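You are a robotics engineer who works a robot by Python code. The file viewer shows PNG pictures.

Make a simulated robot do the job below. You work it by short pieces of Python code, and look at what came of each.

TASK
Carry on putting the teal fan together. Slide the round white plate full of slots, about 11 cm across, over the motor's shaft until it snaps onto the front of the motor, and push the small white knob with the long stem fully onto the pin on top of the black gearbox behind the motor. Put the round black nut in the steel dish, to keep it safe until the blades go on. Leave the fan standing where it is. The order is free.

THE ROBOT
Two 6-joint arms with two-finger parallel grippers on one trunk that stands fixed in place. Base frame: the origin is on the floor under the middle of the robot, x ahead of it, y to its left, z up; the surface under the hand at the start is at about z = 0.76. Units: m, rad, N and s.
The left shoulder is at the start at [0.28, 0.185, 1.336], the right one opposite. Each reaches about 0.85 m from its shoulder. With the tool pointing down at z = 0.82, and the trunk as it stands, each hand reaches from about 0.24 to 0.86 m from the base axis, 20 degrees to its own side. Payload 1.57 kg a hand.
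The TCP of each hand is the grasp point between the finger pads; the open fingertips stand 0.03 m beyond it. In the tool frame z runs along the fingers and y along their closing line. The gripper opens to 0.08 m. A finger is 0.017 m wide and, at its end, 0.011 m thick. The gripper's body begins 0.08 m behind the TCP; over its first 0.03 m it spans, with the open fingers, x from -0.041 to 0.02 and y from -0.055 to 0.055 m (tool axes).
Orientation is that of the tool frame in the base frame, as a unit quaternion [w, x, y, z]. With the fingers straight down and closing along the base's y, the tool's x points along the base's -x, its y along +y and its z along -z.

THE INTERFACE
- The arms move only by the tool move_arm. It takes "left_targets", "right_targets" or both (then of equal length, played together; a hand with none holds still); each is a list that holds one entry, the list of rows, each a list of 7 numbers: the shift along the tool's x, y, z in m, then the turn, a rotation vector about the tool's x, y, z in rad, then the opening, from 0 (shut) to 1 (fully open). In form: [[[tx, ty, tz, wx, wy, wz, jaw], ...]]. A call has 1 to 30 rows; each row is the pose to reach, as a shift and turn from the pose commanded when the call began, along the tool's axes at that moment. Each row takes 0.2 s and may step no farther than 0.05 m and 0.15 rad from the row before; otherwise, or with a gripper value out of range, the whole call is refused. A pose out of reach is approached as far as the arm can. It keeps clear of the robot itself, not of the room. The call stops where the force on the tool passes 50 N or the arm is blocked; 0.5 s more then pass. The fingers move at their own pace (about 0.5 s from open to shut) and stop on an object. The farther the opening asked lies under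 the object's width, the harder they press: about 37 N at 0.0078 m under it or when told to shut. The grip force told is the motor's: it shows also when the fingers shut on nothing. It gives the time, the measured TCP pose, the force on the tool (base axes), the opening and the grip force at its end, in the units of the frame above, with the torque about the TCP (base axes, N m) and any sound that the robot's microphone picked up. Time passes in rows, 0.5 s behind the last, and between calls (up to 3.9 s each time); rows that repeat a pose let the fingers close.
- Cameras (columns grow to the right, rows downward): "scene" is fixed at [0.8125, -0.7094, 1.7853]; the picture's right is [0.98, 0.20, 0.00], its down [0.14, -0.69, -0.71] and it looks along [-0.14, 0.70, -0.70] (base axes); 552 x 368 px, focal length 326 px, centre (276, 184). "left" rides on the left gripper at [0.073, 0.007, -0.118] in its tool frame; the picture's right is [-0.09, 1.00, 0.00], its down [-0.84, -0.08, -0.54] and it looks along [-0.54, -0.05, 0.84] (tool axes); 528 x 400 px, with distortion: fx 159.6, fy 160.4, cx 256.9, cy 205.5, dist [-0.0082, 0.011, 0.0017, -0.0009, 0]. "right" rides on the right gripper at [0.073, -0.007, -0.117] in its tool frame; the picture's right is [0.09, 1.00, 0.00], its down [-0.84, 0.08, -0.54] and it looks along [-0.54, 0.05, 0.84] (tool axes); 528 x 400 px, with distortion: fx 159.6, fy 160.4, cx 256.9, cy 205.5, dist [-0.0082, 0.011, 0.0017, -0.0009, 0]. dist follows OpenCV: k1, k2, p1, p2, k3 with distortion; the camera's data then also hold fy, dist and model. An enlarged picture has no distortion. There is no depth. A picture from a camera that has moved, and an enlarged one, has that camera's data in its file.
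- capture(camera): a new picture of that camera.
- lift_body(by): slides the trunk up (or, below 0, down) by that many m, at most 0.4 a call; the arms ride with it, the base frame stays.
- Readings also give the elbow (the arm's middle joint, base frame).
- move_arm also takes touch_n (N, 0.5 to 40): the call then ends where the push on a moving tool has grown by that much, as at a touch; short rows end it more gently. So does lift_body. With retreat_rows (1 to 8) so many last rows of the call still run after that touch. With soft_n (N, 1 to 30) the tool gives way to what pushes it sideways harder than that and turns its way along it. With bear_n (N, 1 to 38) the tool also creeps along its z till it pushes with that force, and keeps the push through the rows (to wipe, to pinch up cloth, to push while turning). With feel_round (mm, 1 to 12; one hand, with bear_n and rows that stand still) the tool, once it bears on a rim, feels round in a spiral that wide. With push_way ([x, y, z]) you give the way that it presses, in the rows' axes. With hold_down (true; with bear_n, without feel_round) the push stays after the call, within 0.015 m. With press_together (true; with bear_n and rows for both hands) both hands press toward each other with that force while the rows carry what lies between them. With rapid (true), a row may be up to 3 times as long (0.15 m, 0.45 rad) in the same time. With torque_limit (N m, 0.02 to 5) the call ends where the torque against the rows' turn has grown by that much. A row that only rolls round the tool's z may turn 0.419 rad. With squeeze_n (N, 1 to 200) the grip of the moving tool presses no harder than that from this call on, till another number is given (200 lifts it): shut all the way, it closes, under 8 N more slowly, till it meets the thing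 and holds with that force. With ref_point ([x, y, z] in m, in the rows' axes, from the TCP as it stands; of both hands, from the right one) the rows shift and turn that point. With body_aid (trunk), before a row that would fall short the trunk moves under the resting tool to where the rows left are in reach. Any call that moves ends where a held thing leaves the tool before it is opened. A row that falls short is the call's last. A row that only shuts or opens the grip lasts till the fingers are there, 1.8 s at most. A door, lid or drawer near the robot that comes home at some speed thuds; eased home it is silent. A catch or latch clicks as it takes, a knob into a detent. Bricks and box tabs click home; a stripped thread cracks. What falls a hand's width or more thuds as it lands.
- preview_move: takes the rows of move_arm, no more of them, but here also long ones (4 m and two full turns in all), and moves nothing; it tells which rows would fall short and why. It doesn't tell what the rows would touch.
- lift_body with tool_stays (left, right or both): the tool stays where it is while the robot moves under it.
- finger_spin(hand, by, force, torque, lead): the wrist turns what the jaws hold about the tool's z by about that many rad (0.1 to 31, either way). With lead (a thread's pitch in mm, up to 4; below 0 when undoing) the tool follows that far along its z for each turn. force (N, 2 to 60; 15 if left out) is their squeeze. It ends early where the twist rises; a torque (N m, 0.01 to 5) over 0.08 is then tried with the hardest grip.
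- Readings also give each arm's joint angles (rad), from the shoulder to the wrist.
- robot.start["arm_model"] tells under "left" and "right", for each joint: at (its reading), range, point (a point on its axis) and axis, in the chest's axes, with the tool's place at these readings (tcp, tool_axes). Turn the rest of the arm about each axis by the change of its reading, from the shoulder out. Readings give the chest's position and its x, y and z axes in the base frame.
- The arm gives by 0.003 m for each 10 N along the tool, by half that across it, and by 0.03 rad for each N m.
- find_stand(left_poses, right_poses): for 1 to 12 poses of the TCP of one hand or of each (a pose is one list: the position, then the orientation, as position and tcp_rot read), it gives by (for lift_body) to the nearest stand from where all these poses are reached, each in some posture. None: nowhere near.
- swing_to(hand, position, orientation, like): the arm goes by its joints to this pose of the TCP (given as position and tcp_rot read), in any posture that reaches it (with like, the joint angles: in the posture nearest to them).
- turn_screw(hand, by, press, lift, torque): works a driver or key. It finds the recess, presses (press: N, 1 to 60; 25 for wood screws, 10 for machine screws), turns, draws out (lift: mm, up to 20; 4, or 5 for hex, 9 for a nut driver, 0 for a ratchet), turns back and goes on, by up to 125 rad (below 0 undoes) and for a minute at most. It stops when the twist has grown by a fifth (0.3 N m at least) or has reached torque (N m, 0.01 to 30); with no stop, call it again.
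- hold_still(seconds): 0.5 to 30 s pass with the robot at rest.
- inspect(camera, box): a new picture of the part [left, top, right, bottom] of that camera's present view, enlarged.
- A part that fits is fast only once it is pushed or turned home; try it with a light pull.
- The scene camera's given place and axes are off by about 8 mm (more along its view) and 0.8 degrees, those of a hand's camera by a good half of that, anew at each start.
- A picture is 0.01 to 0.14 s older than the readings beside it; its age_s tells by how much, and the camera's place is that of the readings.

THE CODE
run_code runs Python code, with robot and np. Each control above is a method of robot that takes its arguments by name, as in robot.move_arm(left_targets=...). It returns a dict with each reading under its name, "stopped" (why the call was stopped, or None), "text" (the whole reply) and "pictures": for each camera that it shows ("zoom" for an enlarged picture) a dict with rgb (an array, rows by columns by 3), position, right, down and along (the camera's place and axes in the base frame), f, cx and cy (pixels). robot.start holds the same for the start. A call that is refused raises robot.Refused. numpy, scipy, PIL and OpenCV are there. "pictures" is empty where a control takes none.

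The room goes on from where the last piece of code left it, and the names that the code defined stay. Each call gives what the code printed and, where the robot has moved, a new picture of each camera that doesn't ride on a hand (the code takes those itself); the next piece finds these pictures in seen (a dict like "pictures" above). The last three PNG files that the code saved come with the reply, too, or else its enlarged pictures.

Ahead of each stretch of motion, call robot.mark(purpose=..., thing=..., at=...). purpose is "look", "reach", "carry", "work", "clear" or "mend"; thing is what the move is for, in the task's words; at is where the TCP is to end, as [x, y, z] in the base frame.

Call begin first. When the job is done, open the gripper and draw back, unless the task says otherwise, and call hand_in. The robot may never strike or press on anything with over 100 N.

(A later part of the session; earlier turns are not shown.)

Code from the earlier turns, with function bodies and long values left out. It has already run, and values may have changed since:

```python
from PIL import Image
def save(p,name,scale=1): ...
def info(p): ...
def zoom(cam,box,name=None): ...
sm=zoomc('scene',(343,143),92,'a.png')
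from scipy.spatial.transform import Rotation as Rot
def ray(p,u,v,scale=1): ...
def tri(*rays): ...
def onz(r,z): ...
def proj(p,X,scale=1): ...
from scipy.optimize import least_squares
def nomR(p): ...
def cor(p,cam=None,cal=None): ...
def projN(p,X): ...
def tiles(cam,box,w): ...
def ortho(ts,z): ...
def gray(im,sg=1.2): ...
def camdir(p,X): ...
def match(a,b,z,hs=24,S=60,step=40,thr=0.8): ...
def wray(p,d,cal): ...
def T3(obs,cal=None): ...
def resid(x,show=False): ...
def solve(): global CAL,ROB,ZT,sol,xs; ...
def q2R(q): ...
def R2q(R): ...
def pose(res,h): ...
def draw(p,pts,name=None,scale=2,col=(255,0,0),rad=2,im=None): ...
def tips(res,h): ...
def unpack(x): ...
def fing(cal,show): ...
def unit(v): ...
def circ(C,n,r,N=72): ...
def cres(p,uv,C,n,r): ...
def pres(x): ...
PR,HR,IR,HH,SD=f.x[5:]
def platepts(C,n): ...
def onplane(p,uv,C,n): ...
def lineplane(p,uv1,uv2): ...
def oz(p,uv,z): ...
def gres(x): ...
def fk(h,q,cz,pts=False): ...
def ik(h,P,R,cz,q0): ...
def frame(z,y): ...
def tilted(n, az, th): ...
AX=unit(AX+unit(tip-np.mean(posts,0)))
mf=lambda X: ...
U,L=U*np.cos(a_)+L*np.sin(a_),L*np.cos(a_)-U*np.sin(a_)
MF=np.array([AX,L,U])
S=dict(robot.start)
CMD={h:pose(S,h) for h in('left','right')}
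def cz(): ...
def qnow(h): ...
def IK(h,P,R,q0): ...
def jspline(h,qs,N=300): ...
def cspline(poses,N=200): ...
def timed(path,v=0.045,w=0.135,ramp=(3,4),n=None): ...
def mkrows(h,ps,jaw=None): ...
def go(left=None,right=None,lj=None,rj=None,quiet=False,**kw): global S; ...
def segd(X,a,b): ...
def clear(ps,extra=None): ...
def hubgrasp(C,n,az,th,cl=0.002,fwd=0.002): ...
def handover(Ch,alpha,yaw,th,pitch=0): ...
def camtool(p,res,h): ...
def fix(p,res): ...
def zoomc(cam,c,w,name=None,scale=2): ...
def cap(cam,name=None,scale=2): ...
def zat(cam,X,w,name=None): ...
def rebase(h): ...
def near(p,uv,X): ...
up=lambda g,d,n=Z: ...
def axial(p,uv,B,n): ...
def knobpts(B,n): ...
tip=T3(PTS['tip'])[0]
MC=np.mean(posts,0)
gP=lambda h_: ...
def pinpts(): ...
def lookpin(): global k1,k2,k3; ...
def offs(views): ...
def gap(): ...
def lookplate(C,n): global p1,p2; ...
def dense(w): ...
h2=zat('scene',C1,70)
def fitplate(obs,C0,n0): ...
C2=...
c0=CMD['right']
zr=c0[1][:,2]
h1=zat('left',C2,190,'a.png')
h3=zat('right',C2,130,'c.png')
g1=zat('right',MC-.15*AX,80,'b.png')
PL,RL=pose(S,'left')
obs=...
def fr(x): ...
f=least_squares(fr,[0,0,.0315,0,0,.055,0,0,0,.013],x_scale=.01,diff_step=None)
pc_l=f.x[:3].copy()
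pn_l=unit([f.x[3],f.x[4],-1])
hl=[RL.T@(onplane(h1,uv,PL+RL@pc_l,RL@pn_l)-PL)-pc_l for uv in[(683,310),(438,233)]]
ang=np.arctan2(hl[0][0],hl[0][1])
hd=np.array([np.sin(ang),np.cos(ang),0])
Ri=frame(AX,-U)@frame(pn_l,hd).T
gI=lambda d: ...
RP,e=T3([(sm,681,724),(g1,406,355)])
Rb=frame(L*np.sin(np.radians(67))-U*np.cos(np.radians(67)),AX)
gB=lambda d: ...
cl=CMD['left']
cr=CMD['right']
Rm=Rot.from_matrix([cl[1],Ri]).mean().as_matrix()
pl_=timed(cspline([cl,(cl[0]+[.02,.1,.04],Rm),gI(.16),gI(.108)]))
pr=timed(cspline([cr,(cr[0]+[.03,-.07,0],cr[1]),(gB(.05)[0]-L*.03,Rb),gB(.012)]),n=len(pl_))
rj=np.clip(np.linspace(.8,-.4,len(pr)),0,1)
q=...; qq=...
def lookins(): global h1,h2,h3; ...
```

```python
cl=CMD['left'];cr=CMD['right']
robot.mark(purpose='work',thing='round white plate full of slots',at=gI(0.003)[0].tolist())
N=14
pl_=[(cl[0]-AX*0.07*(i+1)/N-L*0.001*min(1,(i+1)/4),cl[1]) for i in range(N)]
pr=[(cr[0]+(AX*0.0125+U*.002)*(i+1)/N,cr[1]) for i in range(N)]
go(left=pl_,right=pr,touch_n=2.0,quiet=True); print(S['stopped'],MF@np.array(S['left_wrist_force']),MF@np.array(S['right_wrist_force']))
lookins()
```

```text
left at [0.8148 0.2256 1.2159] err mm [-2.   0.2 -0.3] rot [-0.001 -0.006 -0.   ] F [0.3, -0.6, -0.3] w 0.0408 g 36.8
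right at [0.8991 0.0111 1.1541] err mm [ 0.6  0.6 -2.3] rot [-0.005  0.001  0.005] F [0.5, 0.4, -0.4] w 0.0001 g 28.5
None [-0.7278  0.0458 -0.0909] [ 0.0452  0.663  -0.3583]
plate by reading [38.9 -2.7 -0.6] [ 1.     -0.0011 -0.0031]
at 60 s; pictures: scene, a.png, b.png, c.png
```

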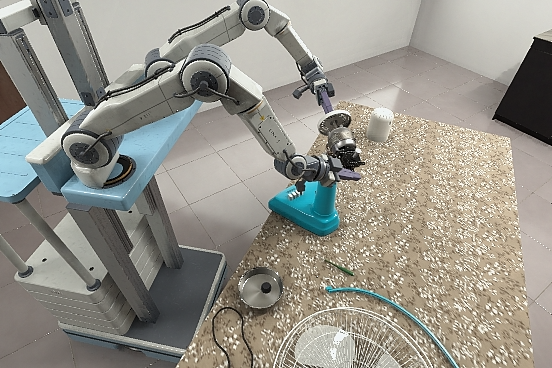

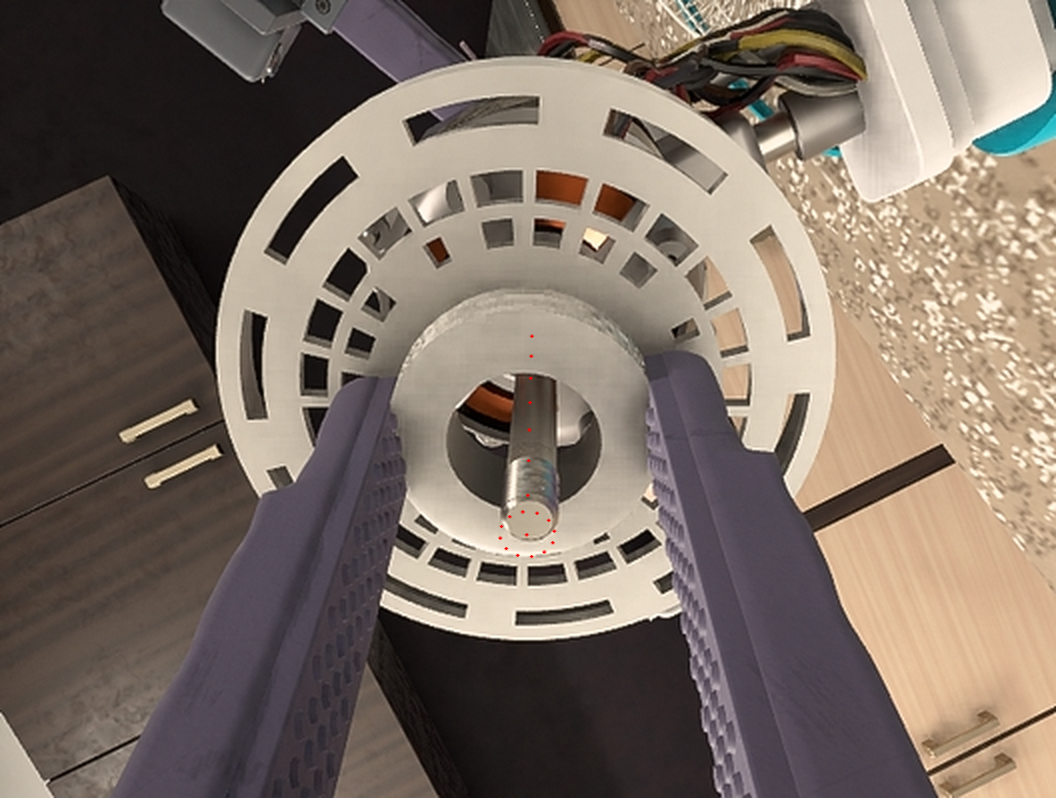

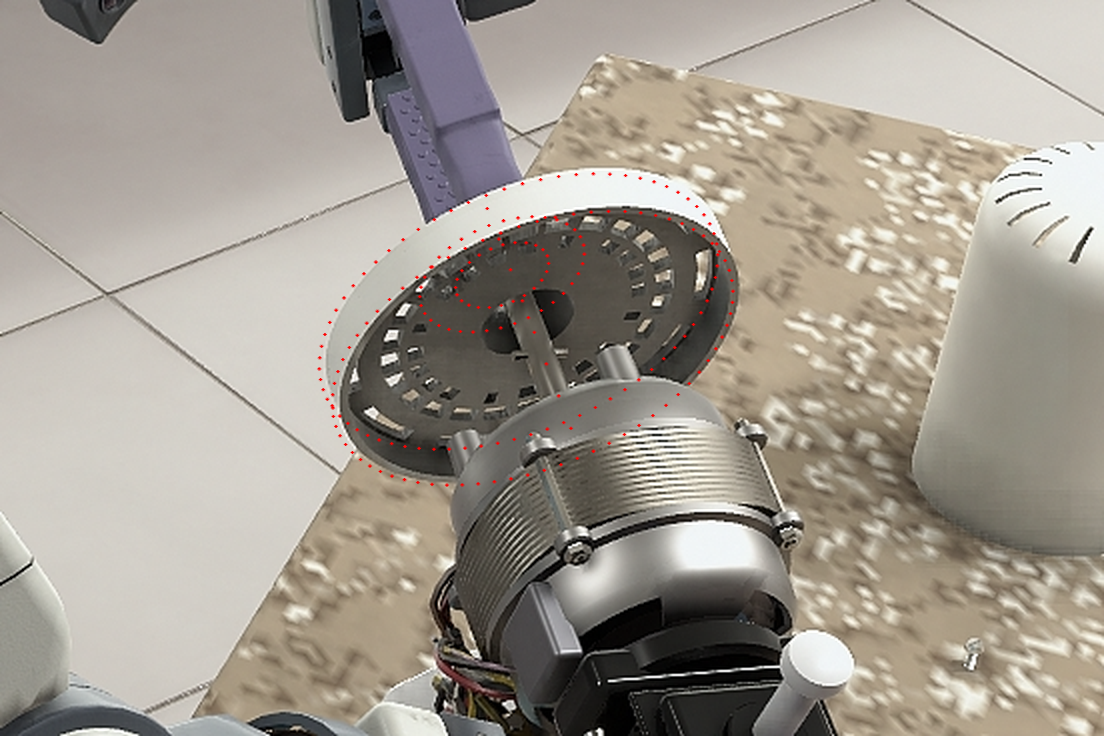

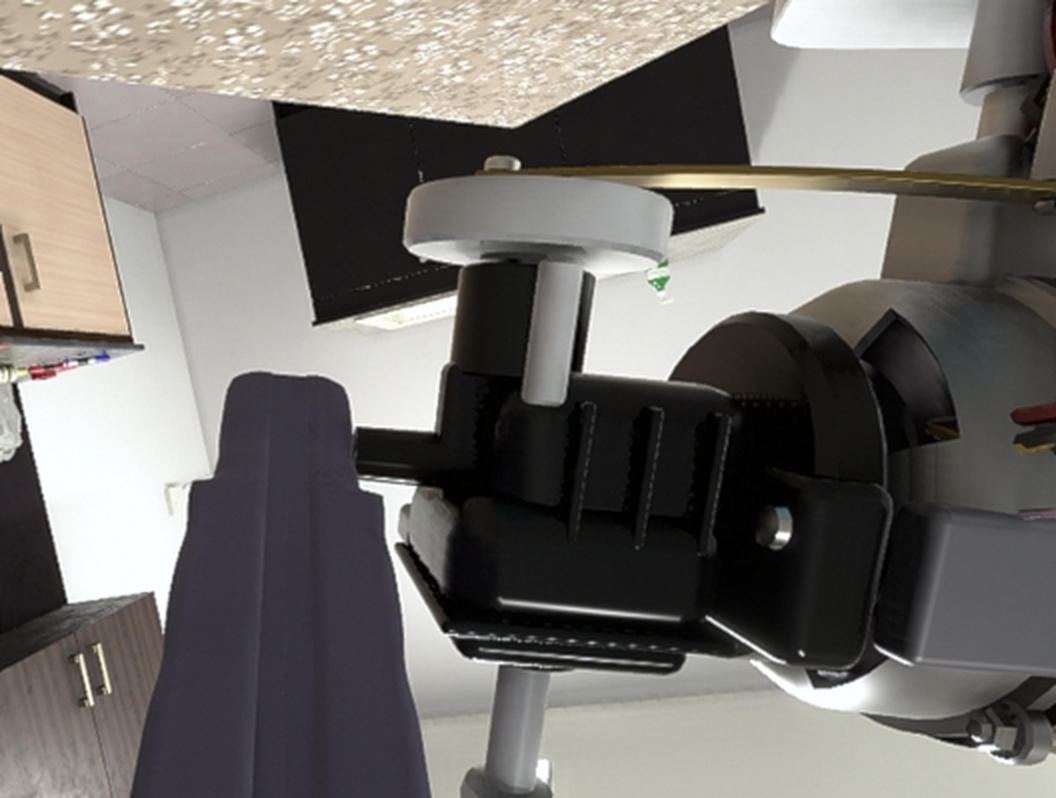

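```python
PL,RL=pose(S,'left'); C=PL+RL@pc_l; n=RL@pn_l
def ft(t):
    o=[]
    o+=list(proj(cor(h1),tip-t[:3],2)-[530,520])
    for c,r_,Ls in((C+t[:3]-SD*n,t[3],[(739,283),(340,412),(440,482),(705,365)]),(C+t[:3],t[3],[(615,167),(326,365),(430,222)])):
        u,v,_=projN(cor(h2),circ(c,n,r_,3000)); uv_=np.c_[u,v]*2+.5
        for uv in Ls:
            i=np.linalg.norm(uv_-uv,axis=1).argmin(); tt=unit(uv_[(i+1)%3000]-uv_[i-1]); d=uv-uv_[i]; o.append(d[0]*tt[1]-d[1]*tt[0])
    return np.r_[o,t[:3]/0.002]
f=least_squares(ft,[0,0,0,.055],x_scale=.01); print(f.x,f.fun.round(1)); off=mf(C+f.x[:3]); print('plate',off)
cr=CMD['right']
robot.mark(purpose='reach',thing='black gearbox',at=(cr[0]+AX*.002).tolist())
go(right=[up(cr,.001*i,AX) for i in range(1,7)],touch_n=1.5,quiet=True); print(S['stopped'],MF@np.array(S['right_wrist_force']),mf(pose(S,'right')[0]))
lookins()
```

```text
[0.0016 0.0008 0.0012 0.055 ] [-0.3  0.6 -0.3 -0.2  2.7 -1.7  1.5 -0.3 -1.2  0.8  0.4  0.6]
plate [39.3 -1.   0.7]
right at [0.8983 0.0131 1.1542] err mm [ 2.1 -2.7 -3.9] rot [-0.005  0.001  0.005] F [-0.1, -0.6, -0.3] w 0.0001 g 29.1
stopped in row 4 (right hand): the force on the tool changed by as much as was asked; the commanded pose now lies on the row's line, as far along as the tool got [-0.5746 -0.3133 -0.1779] [-166.5  -11.6    4.6]
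plate by reading [39.  -2.5 -0.7] [ 1.     -0.0011 -0.0031]
at 61 s; pictures: scene, a.png, b.png, c.png
```

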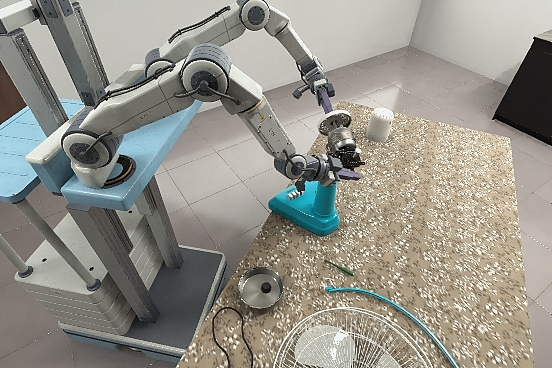

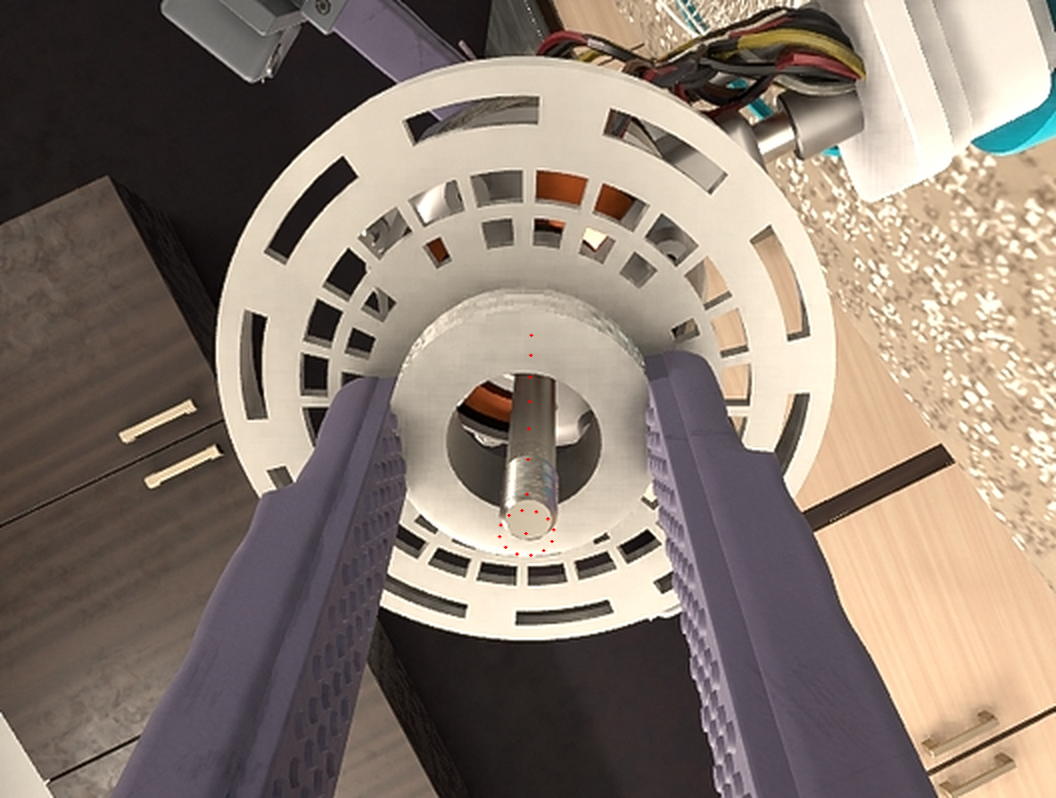

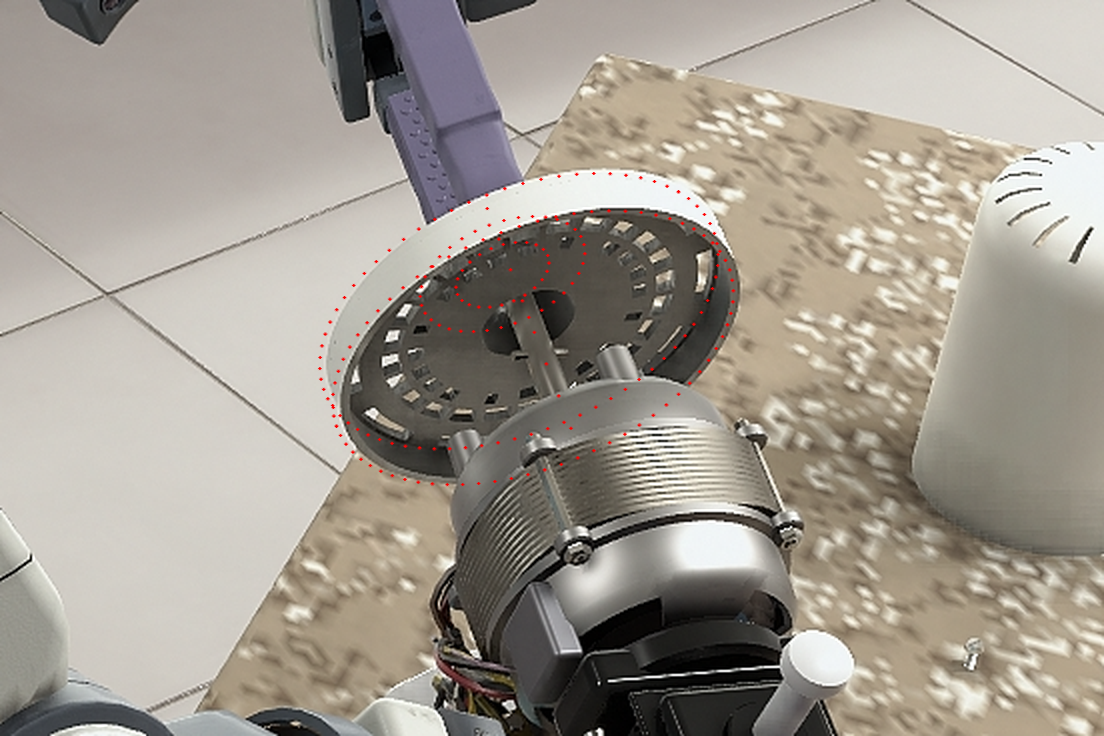

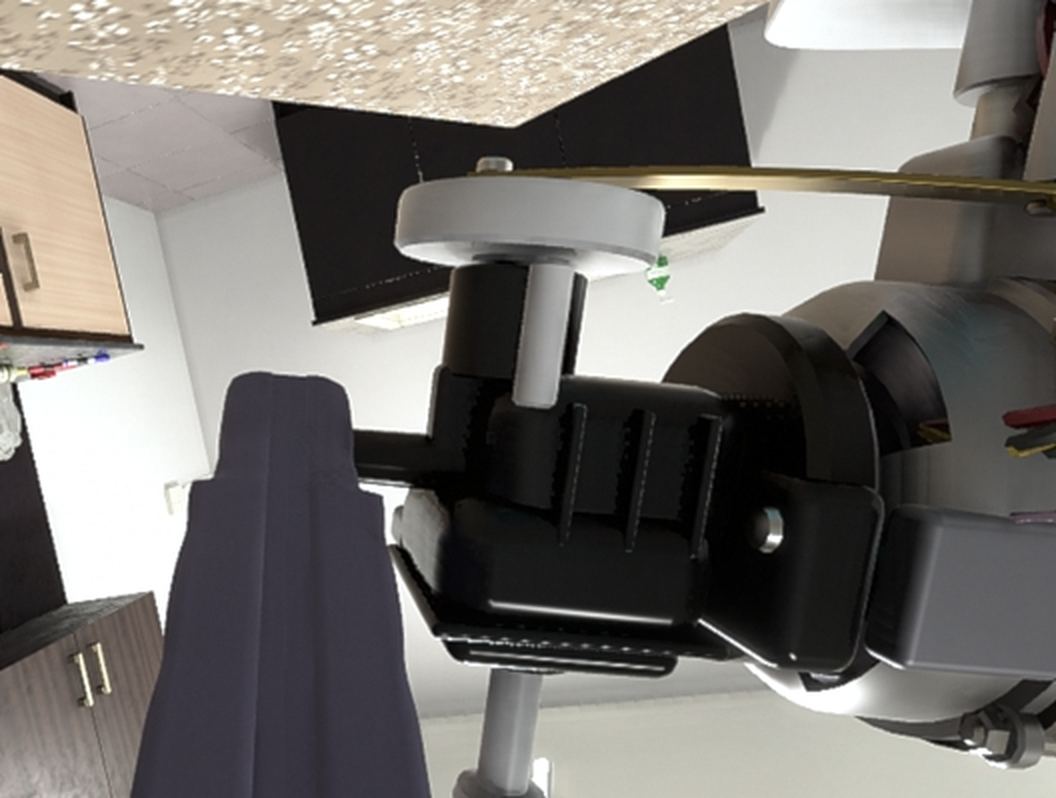

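```python
cl=CMD['left'];cr=CMD['right']
robot.mark(purpose='work',thing='round white plate full of slots',at=gI(0.003)[0].tolist())
ds=[5,10,15,20,24,27,30,32,34,36,38,39.5,41,42.5]
pl_=[(cl[0]-AX*0.001*d+(L*0.0008-U*.0006)*min(1,d/10),cl[1]) for d in ds]
pr=[up(cr,0.0008*d/42.5,AX) for d in ds]
go(left=pl_,right=pr,touch_n=6); print(MF@np.array(S['left_wrist_force']),MF@np.array(S['right_wrist_force']))
lookins()
```

```text
left at [0.8296 0.1974 1.2055] err mm [-4.1  8.8  2.2] rot [ 0.005 -0.001  0.003] F [-0.8, 1.2, 0.7] w 0.0408 g 36.5
right at [0.8971 0.0112 1.1545] err mm [-0.9 -2.6  0.1] rot [0. 0. 0.] F [0.3, 0.5, -0.3] w 0.0001 g 28.9
clock: 64.3
left_position: [0.8296, 0.1974, 1.2055]
left_tcp_rot: [0.205, -0.059, 0.798, -0.563]
left_wrist_force: [-0.8, 1.2, 0.7]
left_wrist_torque: [0.09, 0.01, -0.02]
left_width: 0.0408
left_grip_force: 36.5
left_joint angles: [0.424, 1.025, 0.0, 1.456, 1.391, 1.349, -1.166]
left_elbow: [0.5532, 0.307, 1.4761]
right_position: [0.8971, 0.0112, 1.1545]
right_tcp_rot: [0.461, -0.106, 0.852, 0.223]
right_wrist_force: [0.3, 0.5, -0.3]
right_wrist_torque: [-0.01, -0.01, 0.01]
right_width: 0.0001
right_grip_force: 28.9
right_joint angles: [-0.194, 0.948, 0.0, 1.686, -0.593, -0.623, 0.641]
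right_elbow: [0.5603, -0.1284, 1.5021]
left joints allow a turn about the tool's z of: [1.745, -4.189]
right joints allow a turn about the tool's z of: [2.269, -3.665]
trunk travel left (down, up): [-0.931, 0.059]
chest position: [0.2789, -0.0001, 1.3374]
chest axes: [[1.0, -0.0001, 0.0], [0.0001, 1.0, -0.0001], [0.0, 0.0001, 1.0]]
heard: snap
stopped in row 14 (left hand): the force on the tool changed by as much as was asked; the commanded pose now lies on the row's line, as far along as the tool got
[ 1.5608 -0.2821  0.2334] [ 0.2383  0.5153 -0.3282]
plate by reading [ 5.4 -0.2 -1.5] [ 1.     -0.0042  0.0042]
at 64 s; pictures: scene, a.png, b.png, c.png
```

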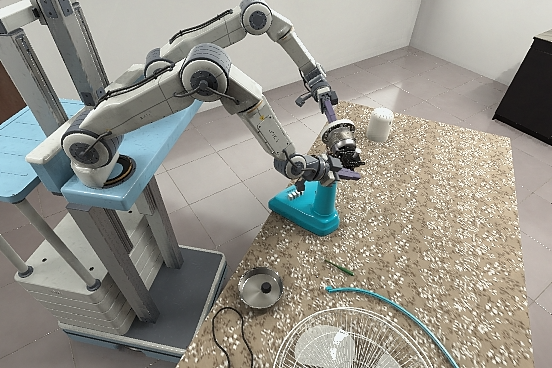

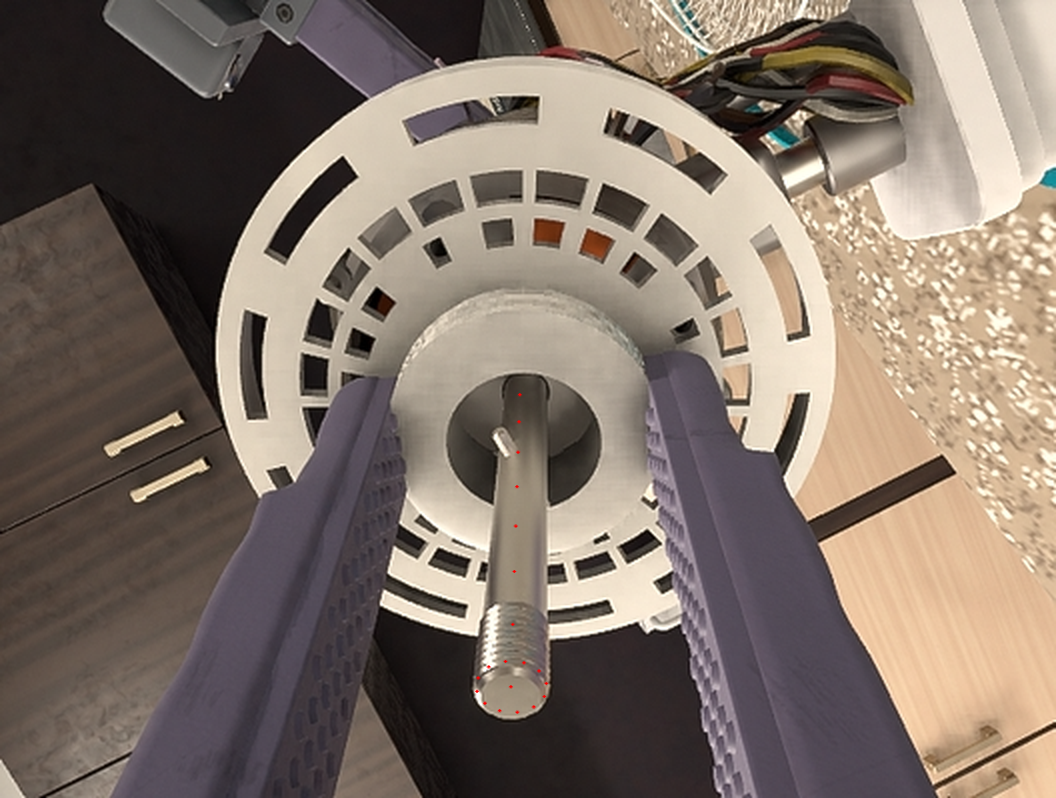

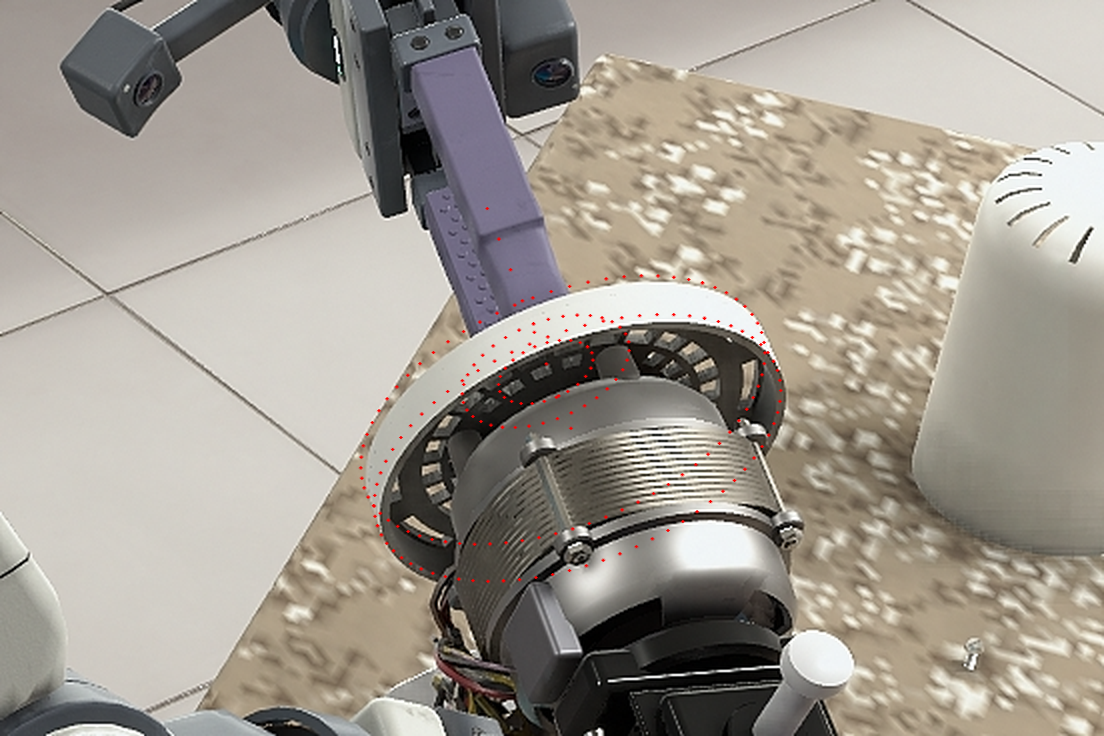

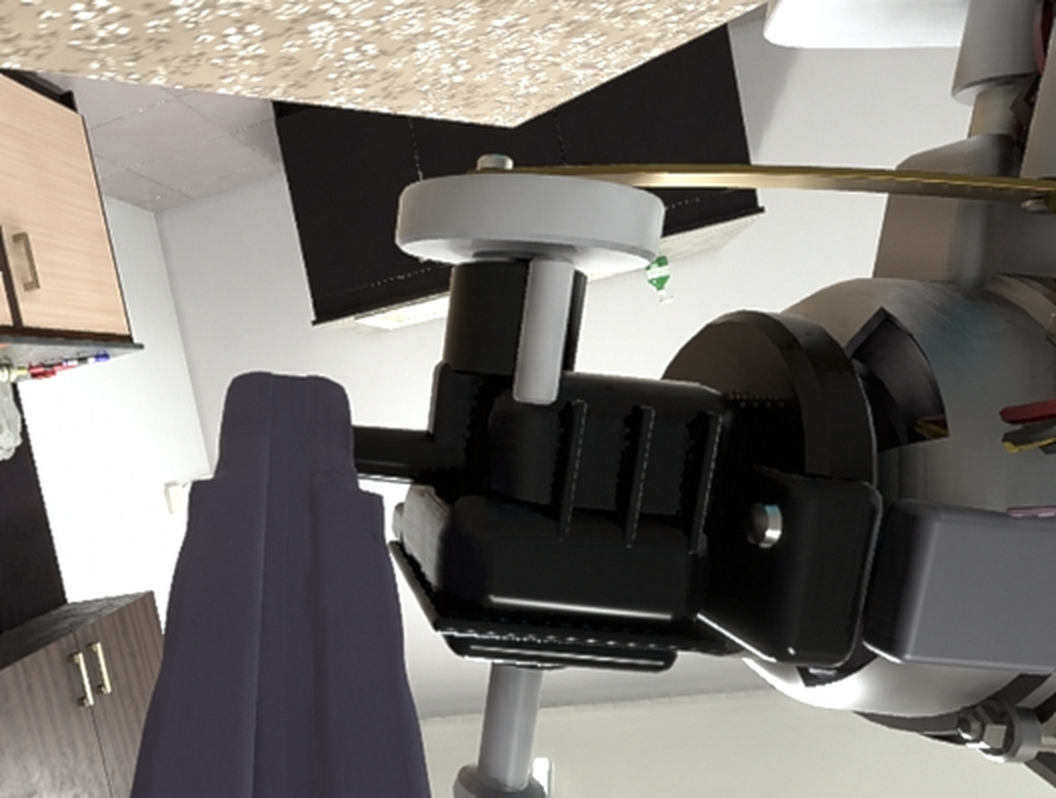

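```python
def tipz(name=None): return zoomc('left',(252,243),66,name)
t0=tipz()
cl=CMD['left'];cr=CMD['right']
ds=[1.5,3,4.5,6,7,7,7]
go(left=[up(cl,-.001*d,AX) for d in ds],right=[up(cr,.00045*d,AX) for d in ds],touch_n=16); print(MF@np.array(S['left_wrist_force']),MF@np.array(S['right_wrist_force']))
lookins(); t1=tipz()
Image.fromarray(np.hstack([t0['rgb'],t1['rgb']]).astype(np.uint8)).save('c.png')
```

```text
left at [0.8309 0.1932 1.2046] err mm [-1.4  1.9  1.1] rot [ 0.006  0.002 -0.005] F [-5.3, 10.6, 2.8] w 0.0408 g 36.1
right at [0.8988 0.0111 1.1541] err mm [ 2.9 -2.9 -1.3] rot [ 0.     0.001 -0.009] F [3.9, -6.6, -2.0] w 0.0001 g 28.6
clock: 66.0
left_position: [0.8309, 0.1932, 1.2046]
left_tcp_rot: [0.203, -0.057, 0.8, -0.561]
left_wrist_force: [-5.3, 10.6, 2.8]
left_mean force: [-5.22, 10.68, 3.48]
left_wrist_torque: [0.31, 0.2, -0.22]
left_width: 0.0408
left_grip_force: 36.1
left_joint angles: [0.417, 1.023, 0.0, 1.452, 1.388, 1.342, -1.159]
left_elbow: [0.5548, 0.3038, 1.477]
right_position: [0.8988, 0.0111, 1.1541]
right_tcp_rot: [0.462, -0.102, 0.853, 0.221]
right_wrist_force: [3.9, -6.6, -2.0]
right_mean force: [4.05, -6.44, -2.04]
right_wrist_torque: [-0.03, 0.01, -0.14]
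right_width: 0.0001
right_grip_force: 28.6
right_joint angles: [-0.194, 0.948, 0.0, 1.688, -0.579, -0.62, 0.634]
right_elbow: [0.5603, -0.1284, 1.5021]
left joints allow a turn about the tool's z of: [1.745, -4.189]
right joints allow a turn about the tool's z of: [2.269, -3.665]
trunk travel left (down, up): [-0.931, 0.059]
chest position: [0.2789, 0.0001, 1.3374]
chest axes: [[1.0, 0.0, 0.0], [0.0, 1.0, -0.0002], [0.0, 0.0002, 1.0]]
[12.1408 -0.5384 -0.7747] [-7.8626  0.9017  0.3686]
plate by reading [ 1.  -0.8 -1.3] [ 0.9999 -0.0005  0.011 ]
at 66 s; pictures: scene, a.png, b.png, c.png
```

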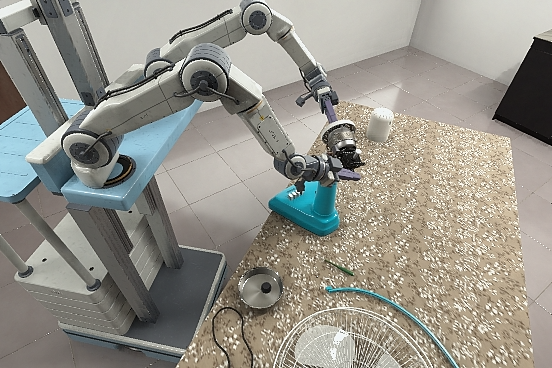

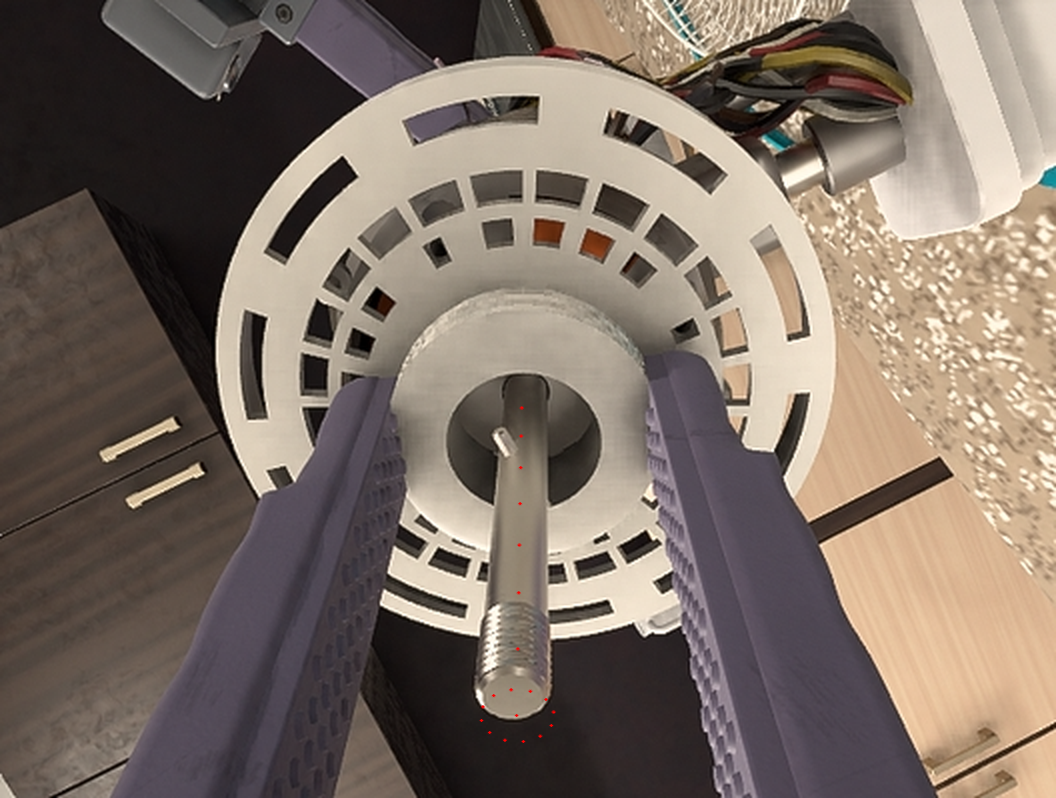

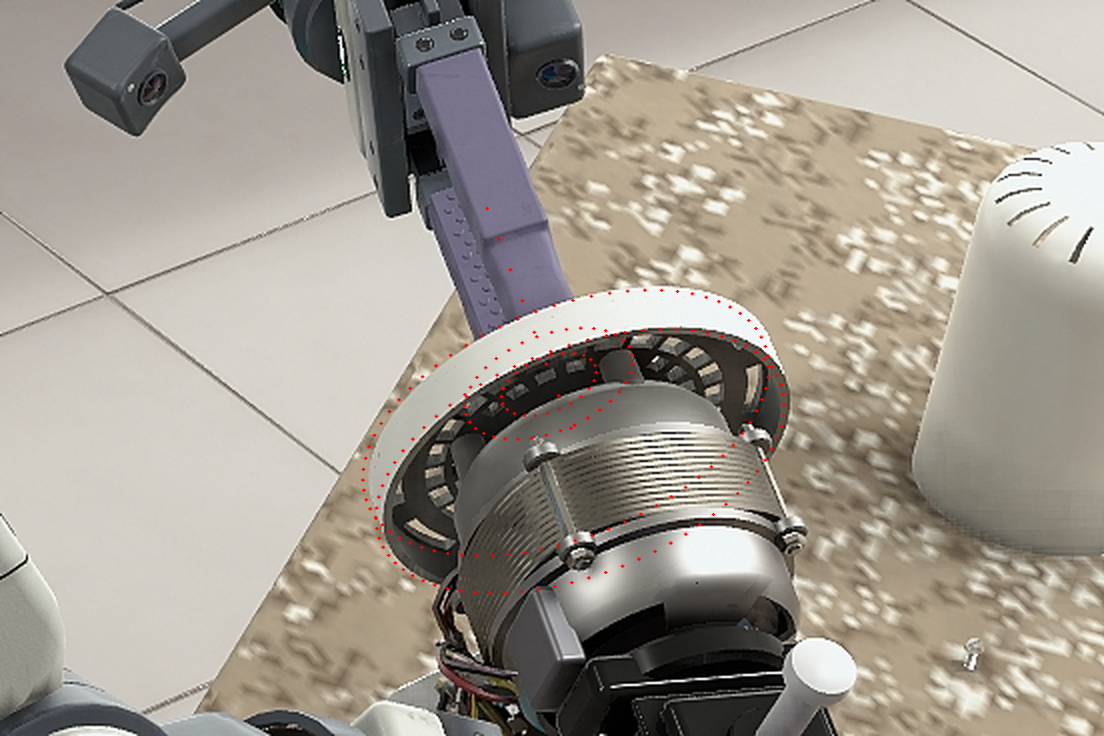

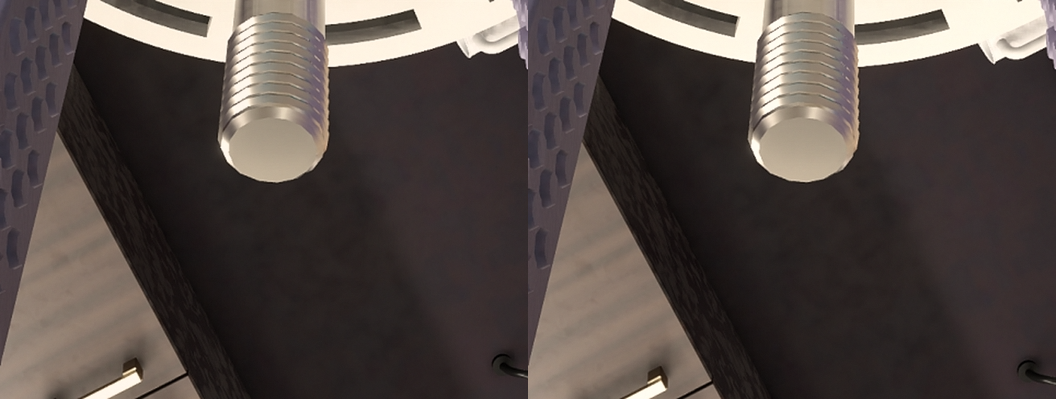

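```python
cl=CMD['left'];cr=CMD['right']
ds=[2.5,5,7,8.5,8.5,8.5]
go(left=[up(cl,.001*d,AX) for d in ds],right=[up(cr,-.0006*d,AX) for d in ds],quiet=True); print(S.get('heard'),S['stopped'],MF@np.array(S['left_mean force']),MF@np.array(S['left_wrist_force']),MF@np.array(S['right_wrist_force']))
lookins(); t2=tipz()
Image.fromarray(np.hstack([t0['rgb'],t2['rgb']]).astype(np.uint8)).save('c.png')
```

```text
left at [0.8291 0.1971 1.2052] err mm [ 0.1 -1.6 -0.7] rot [ 0.003  0.002 -0.001] F [2.5, 1.2, -1.6] w 0.0408 g 36.6
right at [0.8993 0.0101 1.1518] err mm [ 1.5  0.6 -2.1] rot [ 0.    -0.002 -0.   ] F [0.0, 0.9, 0.0] w 0.0001 g 28.1
None None [-0.4335  2.7163 -1.8607] [-0.3617  2.9302 -1.2381] [ 0.7904  0.3841 -0.1942]
plate by reading [ 5.3 -0.7 -1.9] [ 1.     -0.0036  0.0075]
at 67 s; pictures: scene, a.png, b.png, c.png
```

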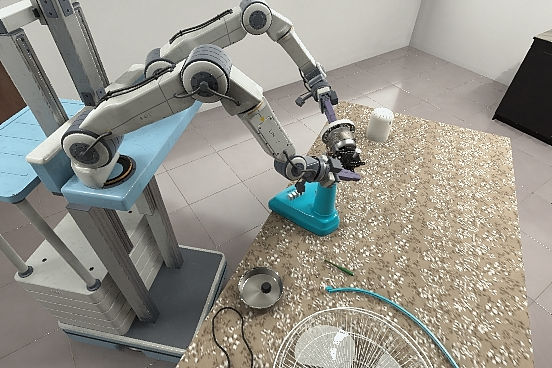

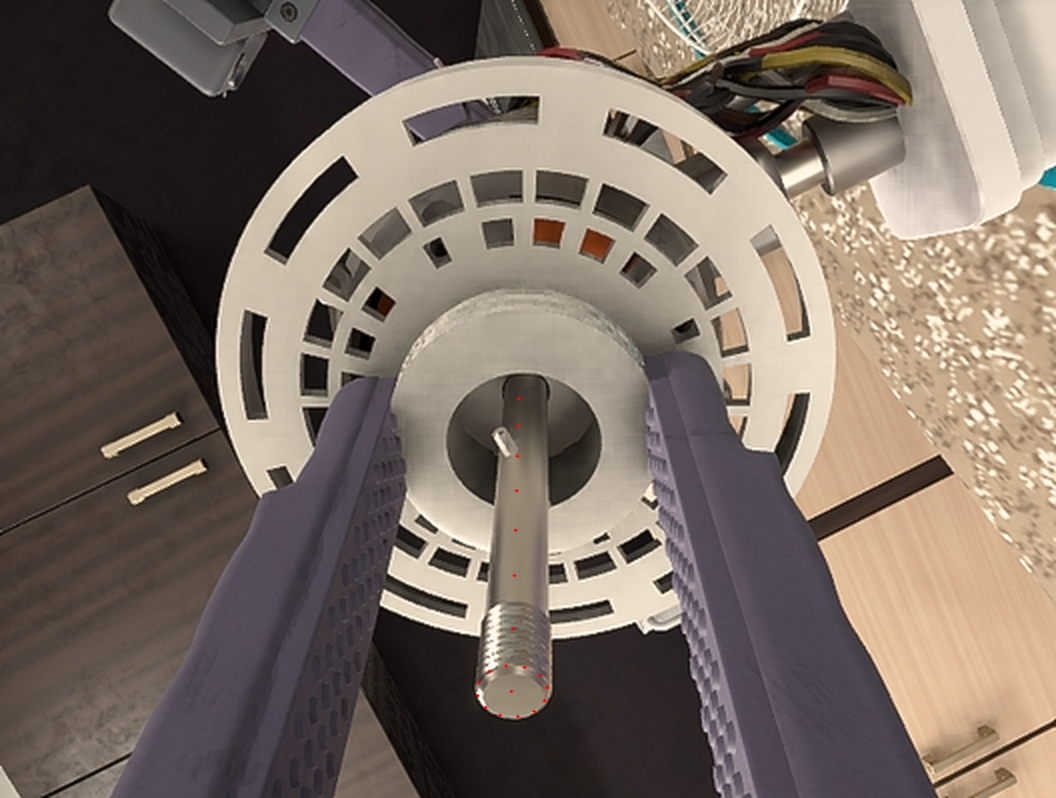

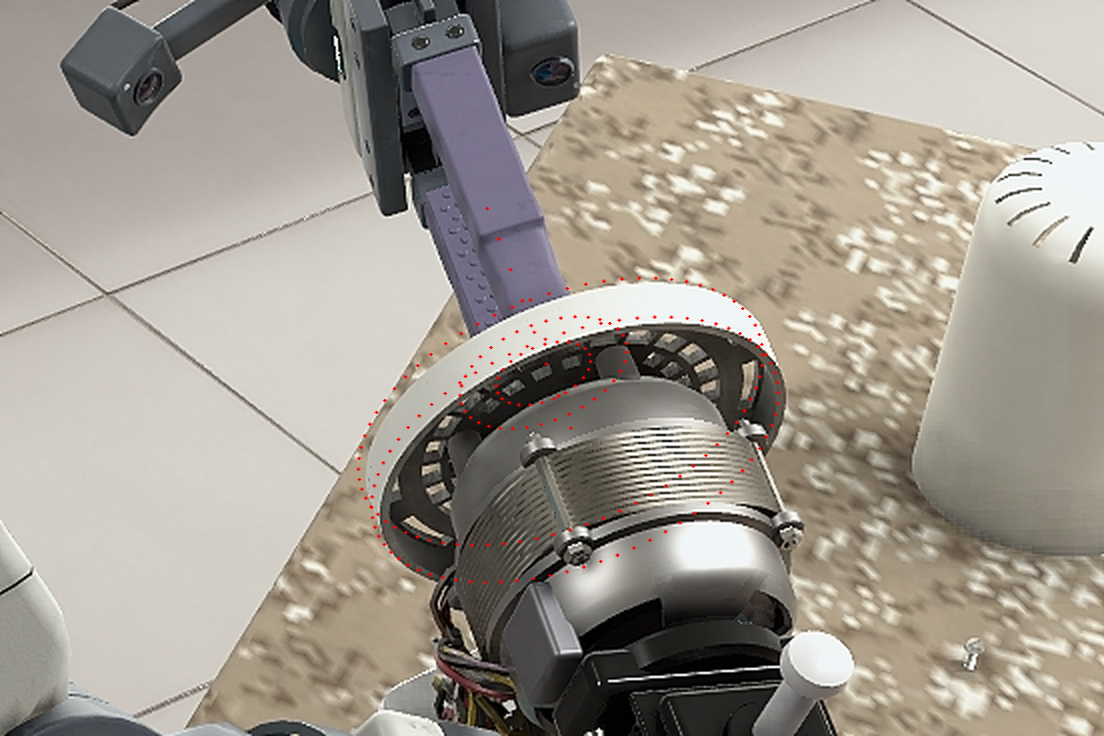

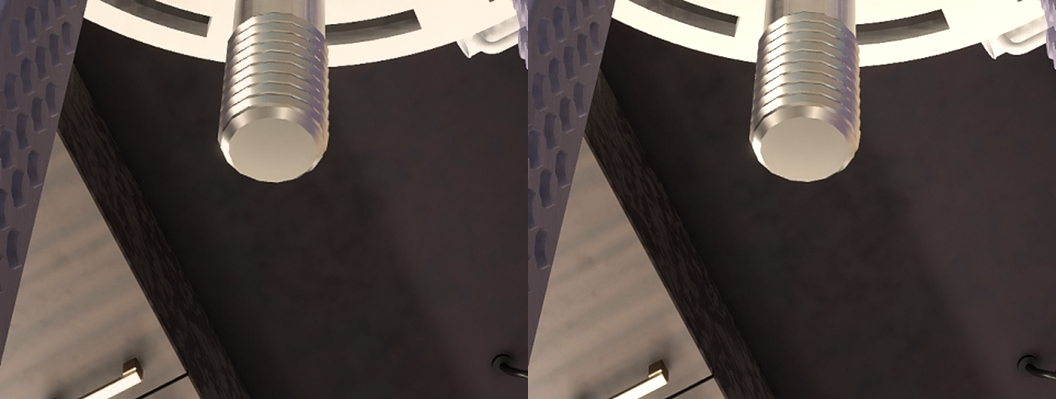

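```python
cl=CMD['left']
go(left=[(cl[0]+AX*.0012+L*.0006-U*.0002,cl[1])]*3,quiet=True); print(S.get('heard'),S['stopped'],MF@np.array(S.get('left_mean force',[0,0,0])),MF@np.array(S['left_wrist_force']))
t2=tipz()
Image.fromarray(np.hstack([t0['rgb'],t2['rgb']]).astype(np.uint8)).save('c.png')
```

```text
left at [0.8292 0.1972 1.2052] err mm [ 0.1 -2.9 -0.8] rot [ 0.003  0.001 -0.002] F [-0.2, -1.5, -1.8] w 0.0408 g 36.7
None None [-0.6775  0.2557 -1.7419] [-1.7566 -0.6245 -1.4333]
at 68 s; pictures: scene, c.png
```

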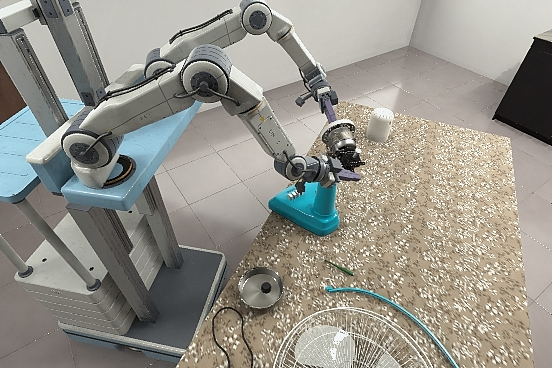

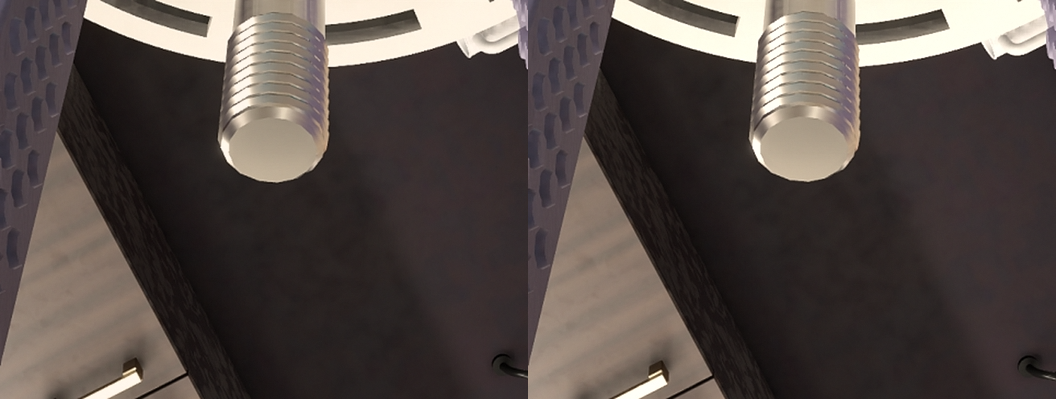

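```python
cl=CMD['left']
go(left=[(cl[0]+AX*.0014,cl[1])]*3,quiet=True); print(S.get('heard'),S['stopped'],MF@np.array(S.get('left_mean force',[0,0,0])),MF@np.array(S['left_wrist_force']))
t2=tipz()
Image.fromarray(np.hstack([t0['rgb'],t2['rgb']]).astype(np.uint8)).save('c.png')
```

```text
left at [0.8286 0.1981 1.2061] err mm [ 0.1 -3.2 -0.3] rot [-0.004 -0.001 -0.001] F [-0.3, 0.1, -0.1] w 0.0408 g 36.8
pop None [-0.0111 -0.0032 -0.1441] [ 0.174  -0.2158 -0.182 ]
at 69 s; pictures: scene, c.png
```

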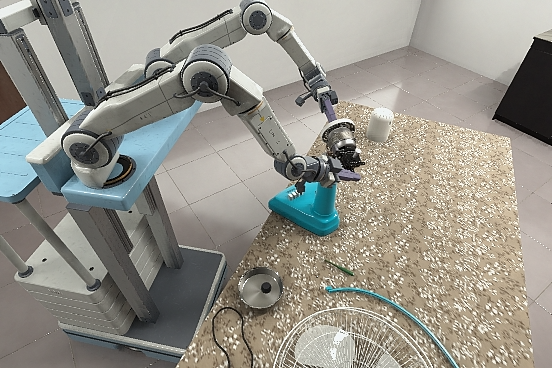

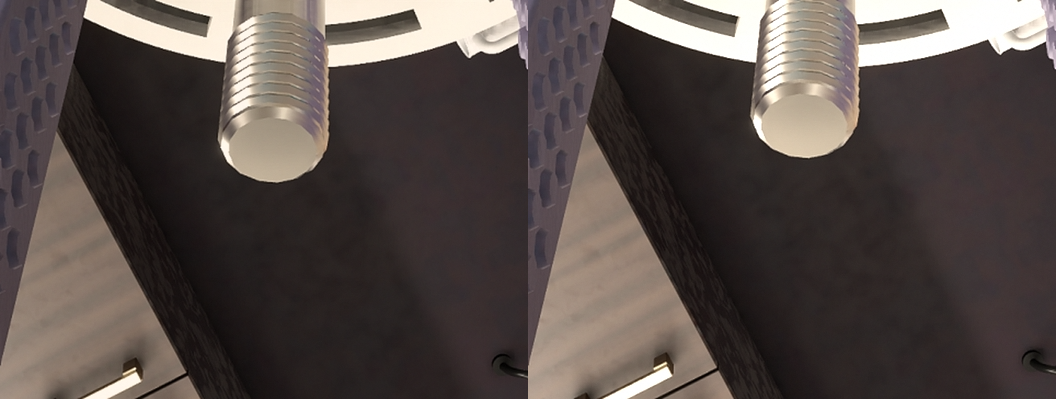

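```python
cl=CMD['left'];cr=CMD['right']
robot.mark(purpose='work',thing='round white plate full of slots',at=gI(0.004)[0].tolist())
ds=[4,9,13,14,11,7,3,0.5,-1.5,-3,-4.2,-5.2,-6]
go(left=[up(cl,.001*d,AX) for d in ds],right=[up(cr,.0028*(i+1)/len(ds),AX) for i in range(len(ds))],touch_n=12); print(MF@np.array(S['left_wrist_force']),MF@np.array(S['right_wrist_force']))
lookins(); t2=tipz()
Image.fromarray(np.hstack([t0['rgb'],t2['rgb']]).astype(np.uint8)).save('c.png')
```

```text
left at [0.8291 0.1964 1.2037] err mm [-1.7  0.4 -1. ] rot [ 0.     0.    -0.003] F [-3.6, 4.7, 1.1] w 0.0408 g 35.9
right at [0.8973 0.0115 1.1548] err mm [ 0.5 -0.4  0.1] rot [ 0.    -0.002 -0.   ] F [0.5, -2.7, -0.3] w 0.0001 g 28.4
clock: 71.5
left_position: [0.8291, 0.1964, 1.2037]
left_tcp_rot: [0.204, -0.058, 0.798, -0.563]
left_wrist_force: [-3.6, 4.7, 1.1]
left_wrist_torque: [0.15, 0.09, -0.03]
left_width: 0.0408
left_grip_force: 35.9
left_joint angles: [0.422, 1.025, 0.0, 1.456, 1.391, 1.347, -1.162]
left_elbow: [0.553, 0.3067, 1.4765]
right_position: [0.8973, 0.0115, 1.1548]
right_tcp_rot: [0.462, -0.106, 0.852, 0.223]
right_wrist_force: [0.5, -2.7, -0.3]
right_wrist_torque: [-0.05, 0.01, -0.01]
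right_width: 0.0001
right_grip_force: 28.4
right_joint angles: [-0.195, 0.946, 0.0, 1.686, -0.59, -0.621, 0.639]
right_elbow: [0.5634, -0.1283, 1.4992]
left joints allow a turn about the tool's z of: [1.745, -4.189]
right joints allow a turn about the tool's z of: [2.269, -3.665]
trunk travel left (down, up): [-0.931, 0.059]
chest position: [0.2789, 0.0, 1.3374]
chest axes: [[1.0, 0.0001, 0.0], [-0.0001, 1.0, -0.0001], [0.0, 0.0001, 1.0]]
heard: snap
[ 5.8212 -1.3457 -0.7502] [-2.6486 -0.6708  0.4058]
plate by reading [ 4.2 -0.9 -3.1] [ 1.     -0.0016  0.005 ]
at 72 s; pictures: scene, a.png, b.png, c.png
```

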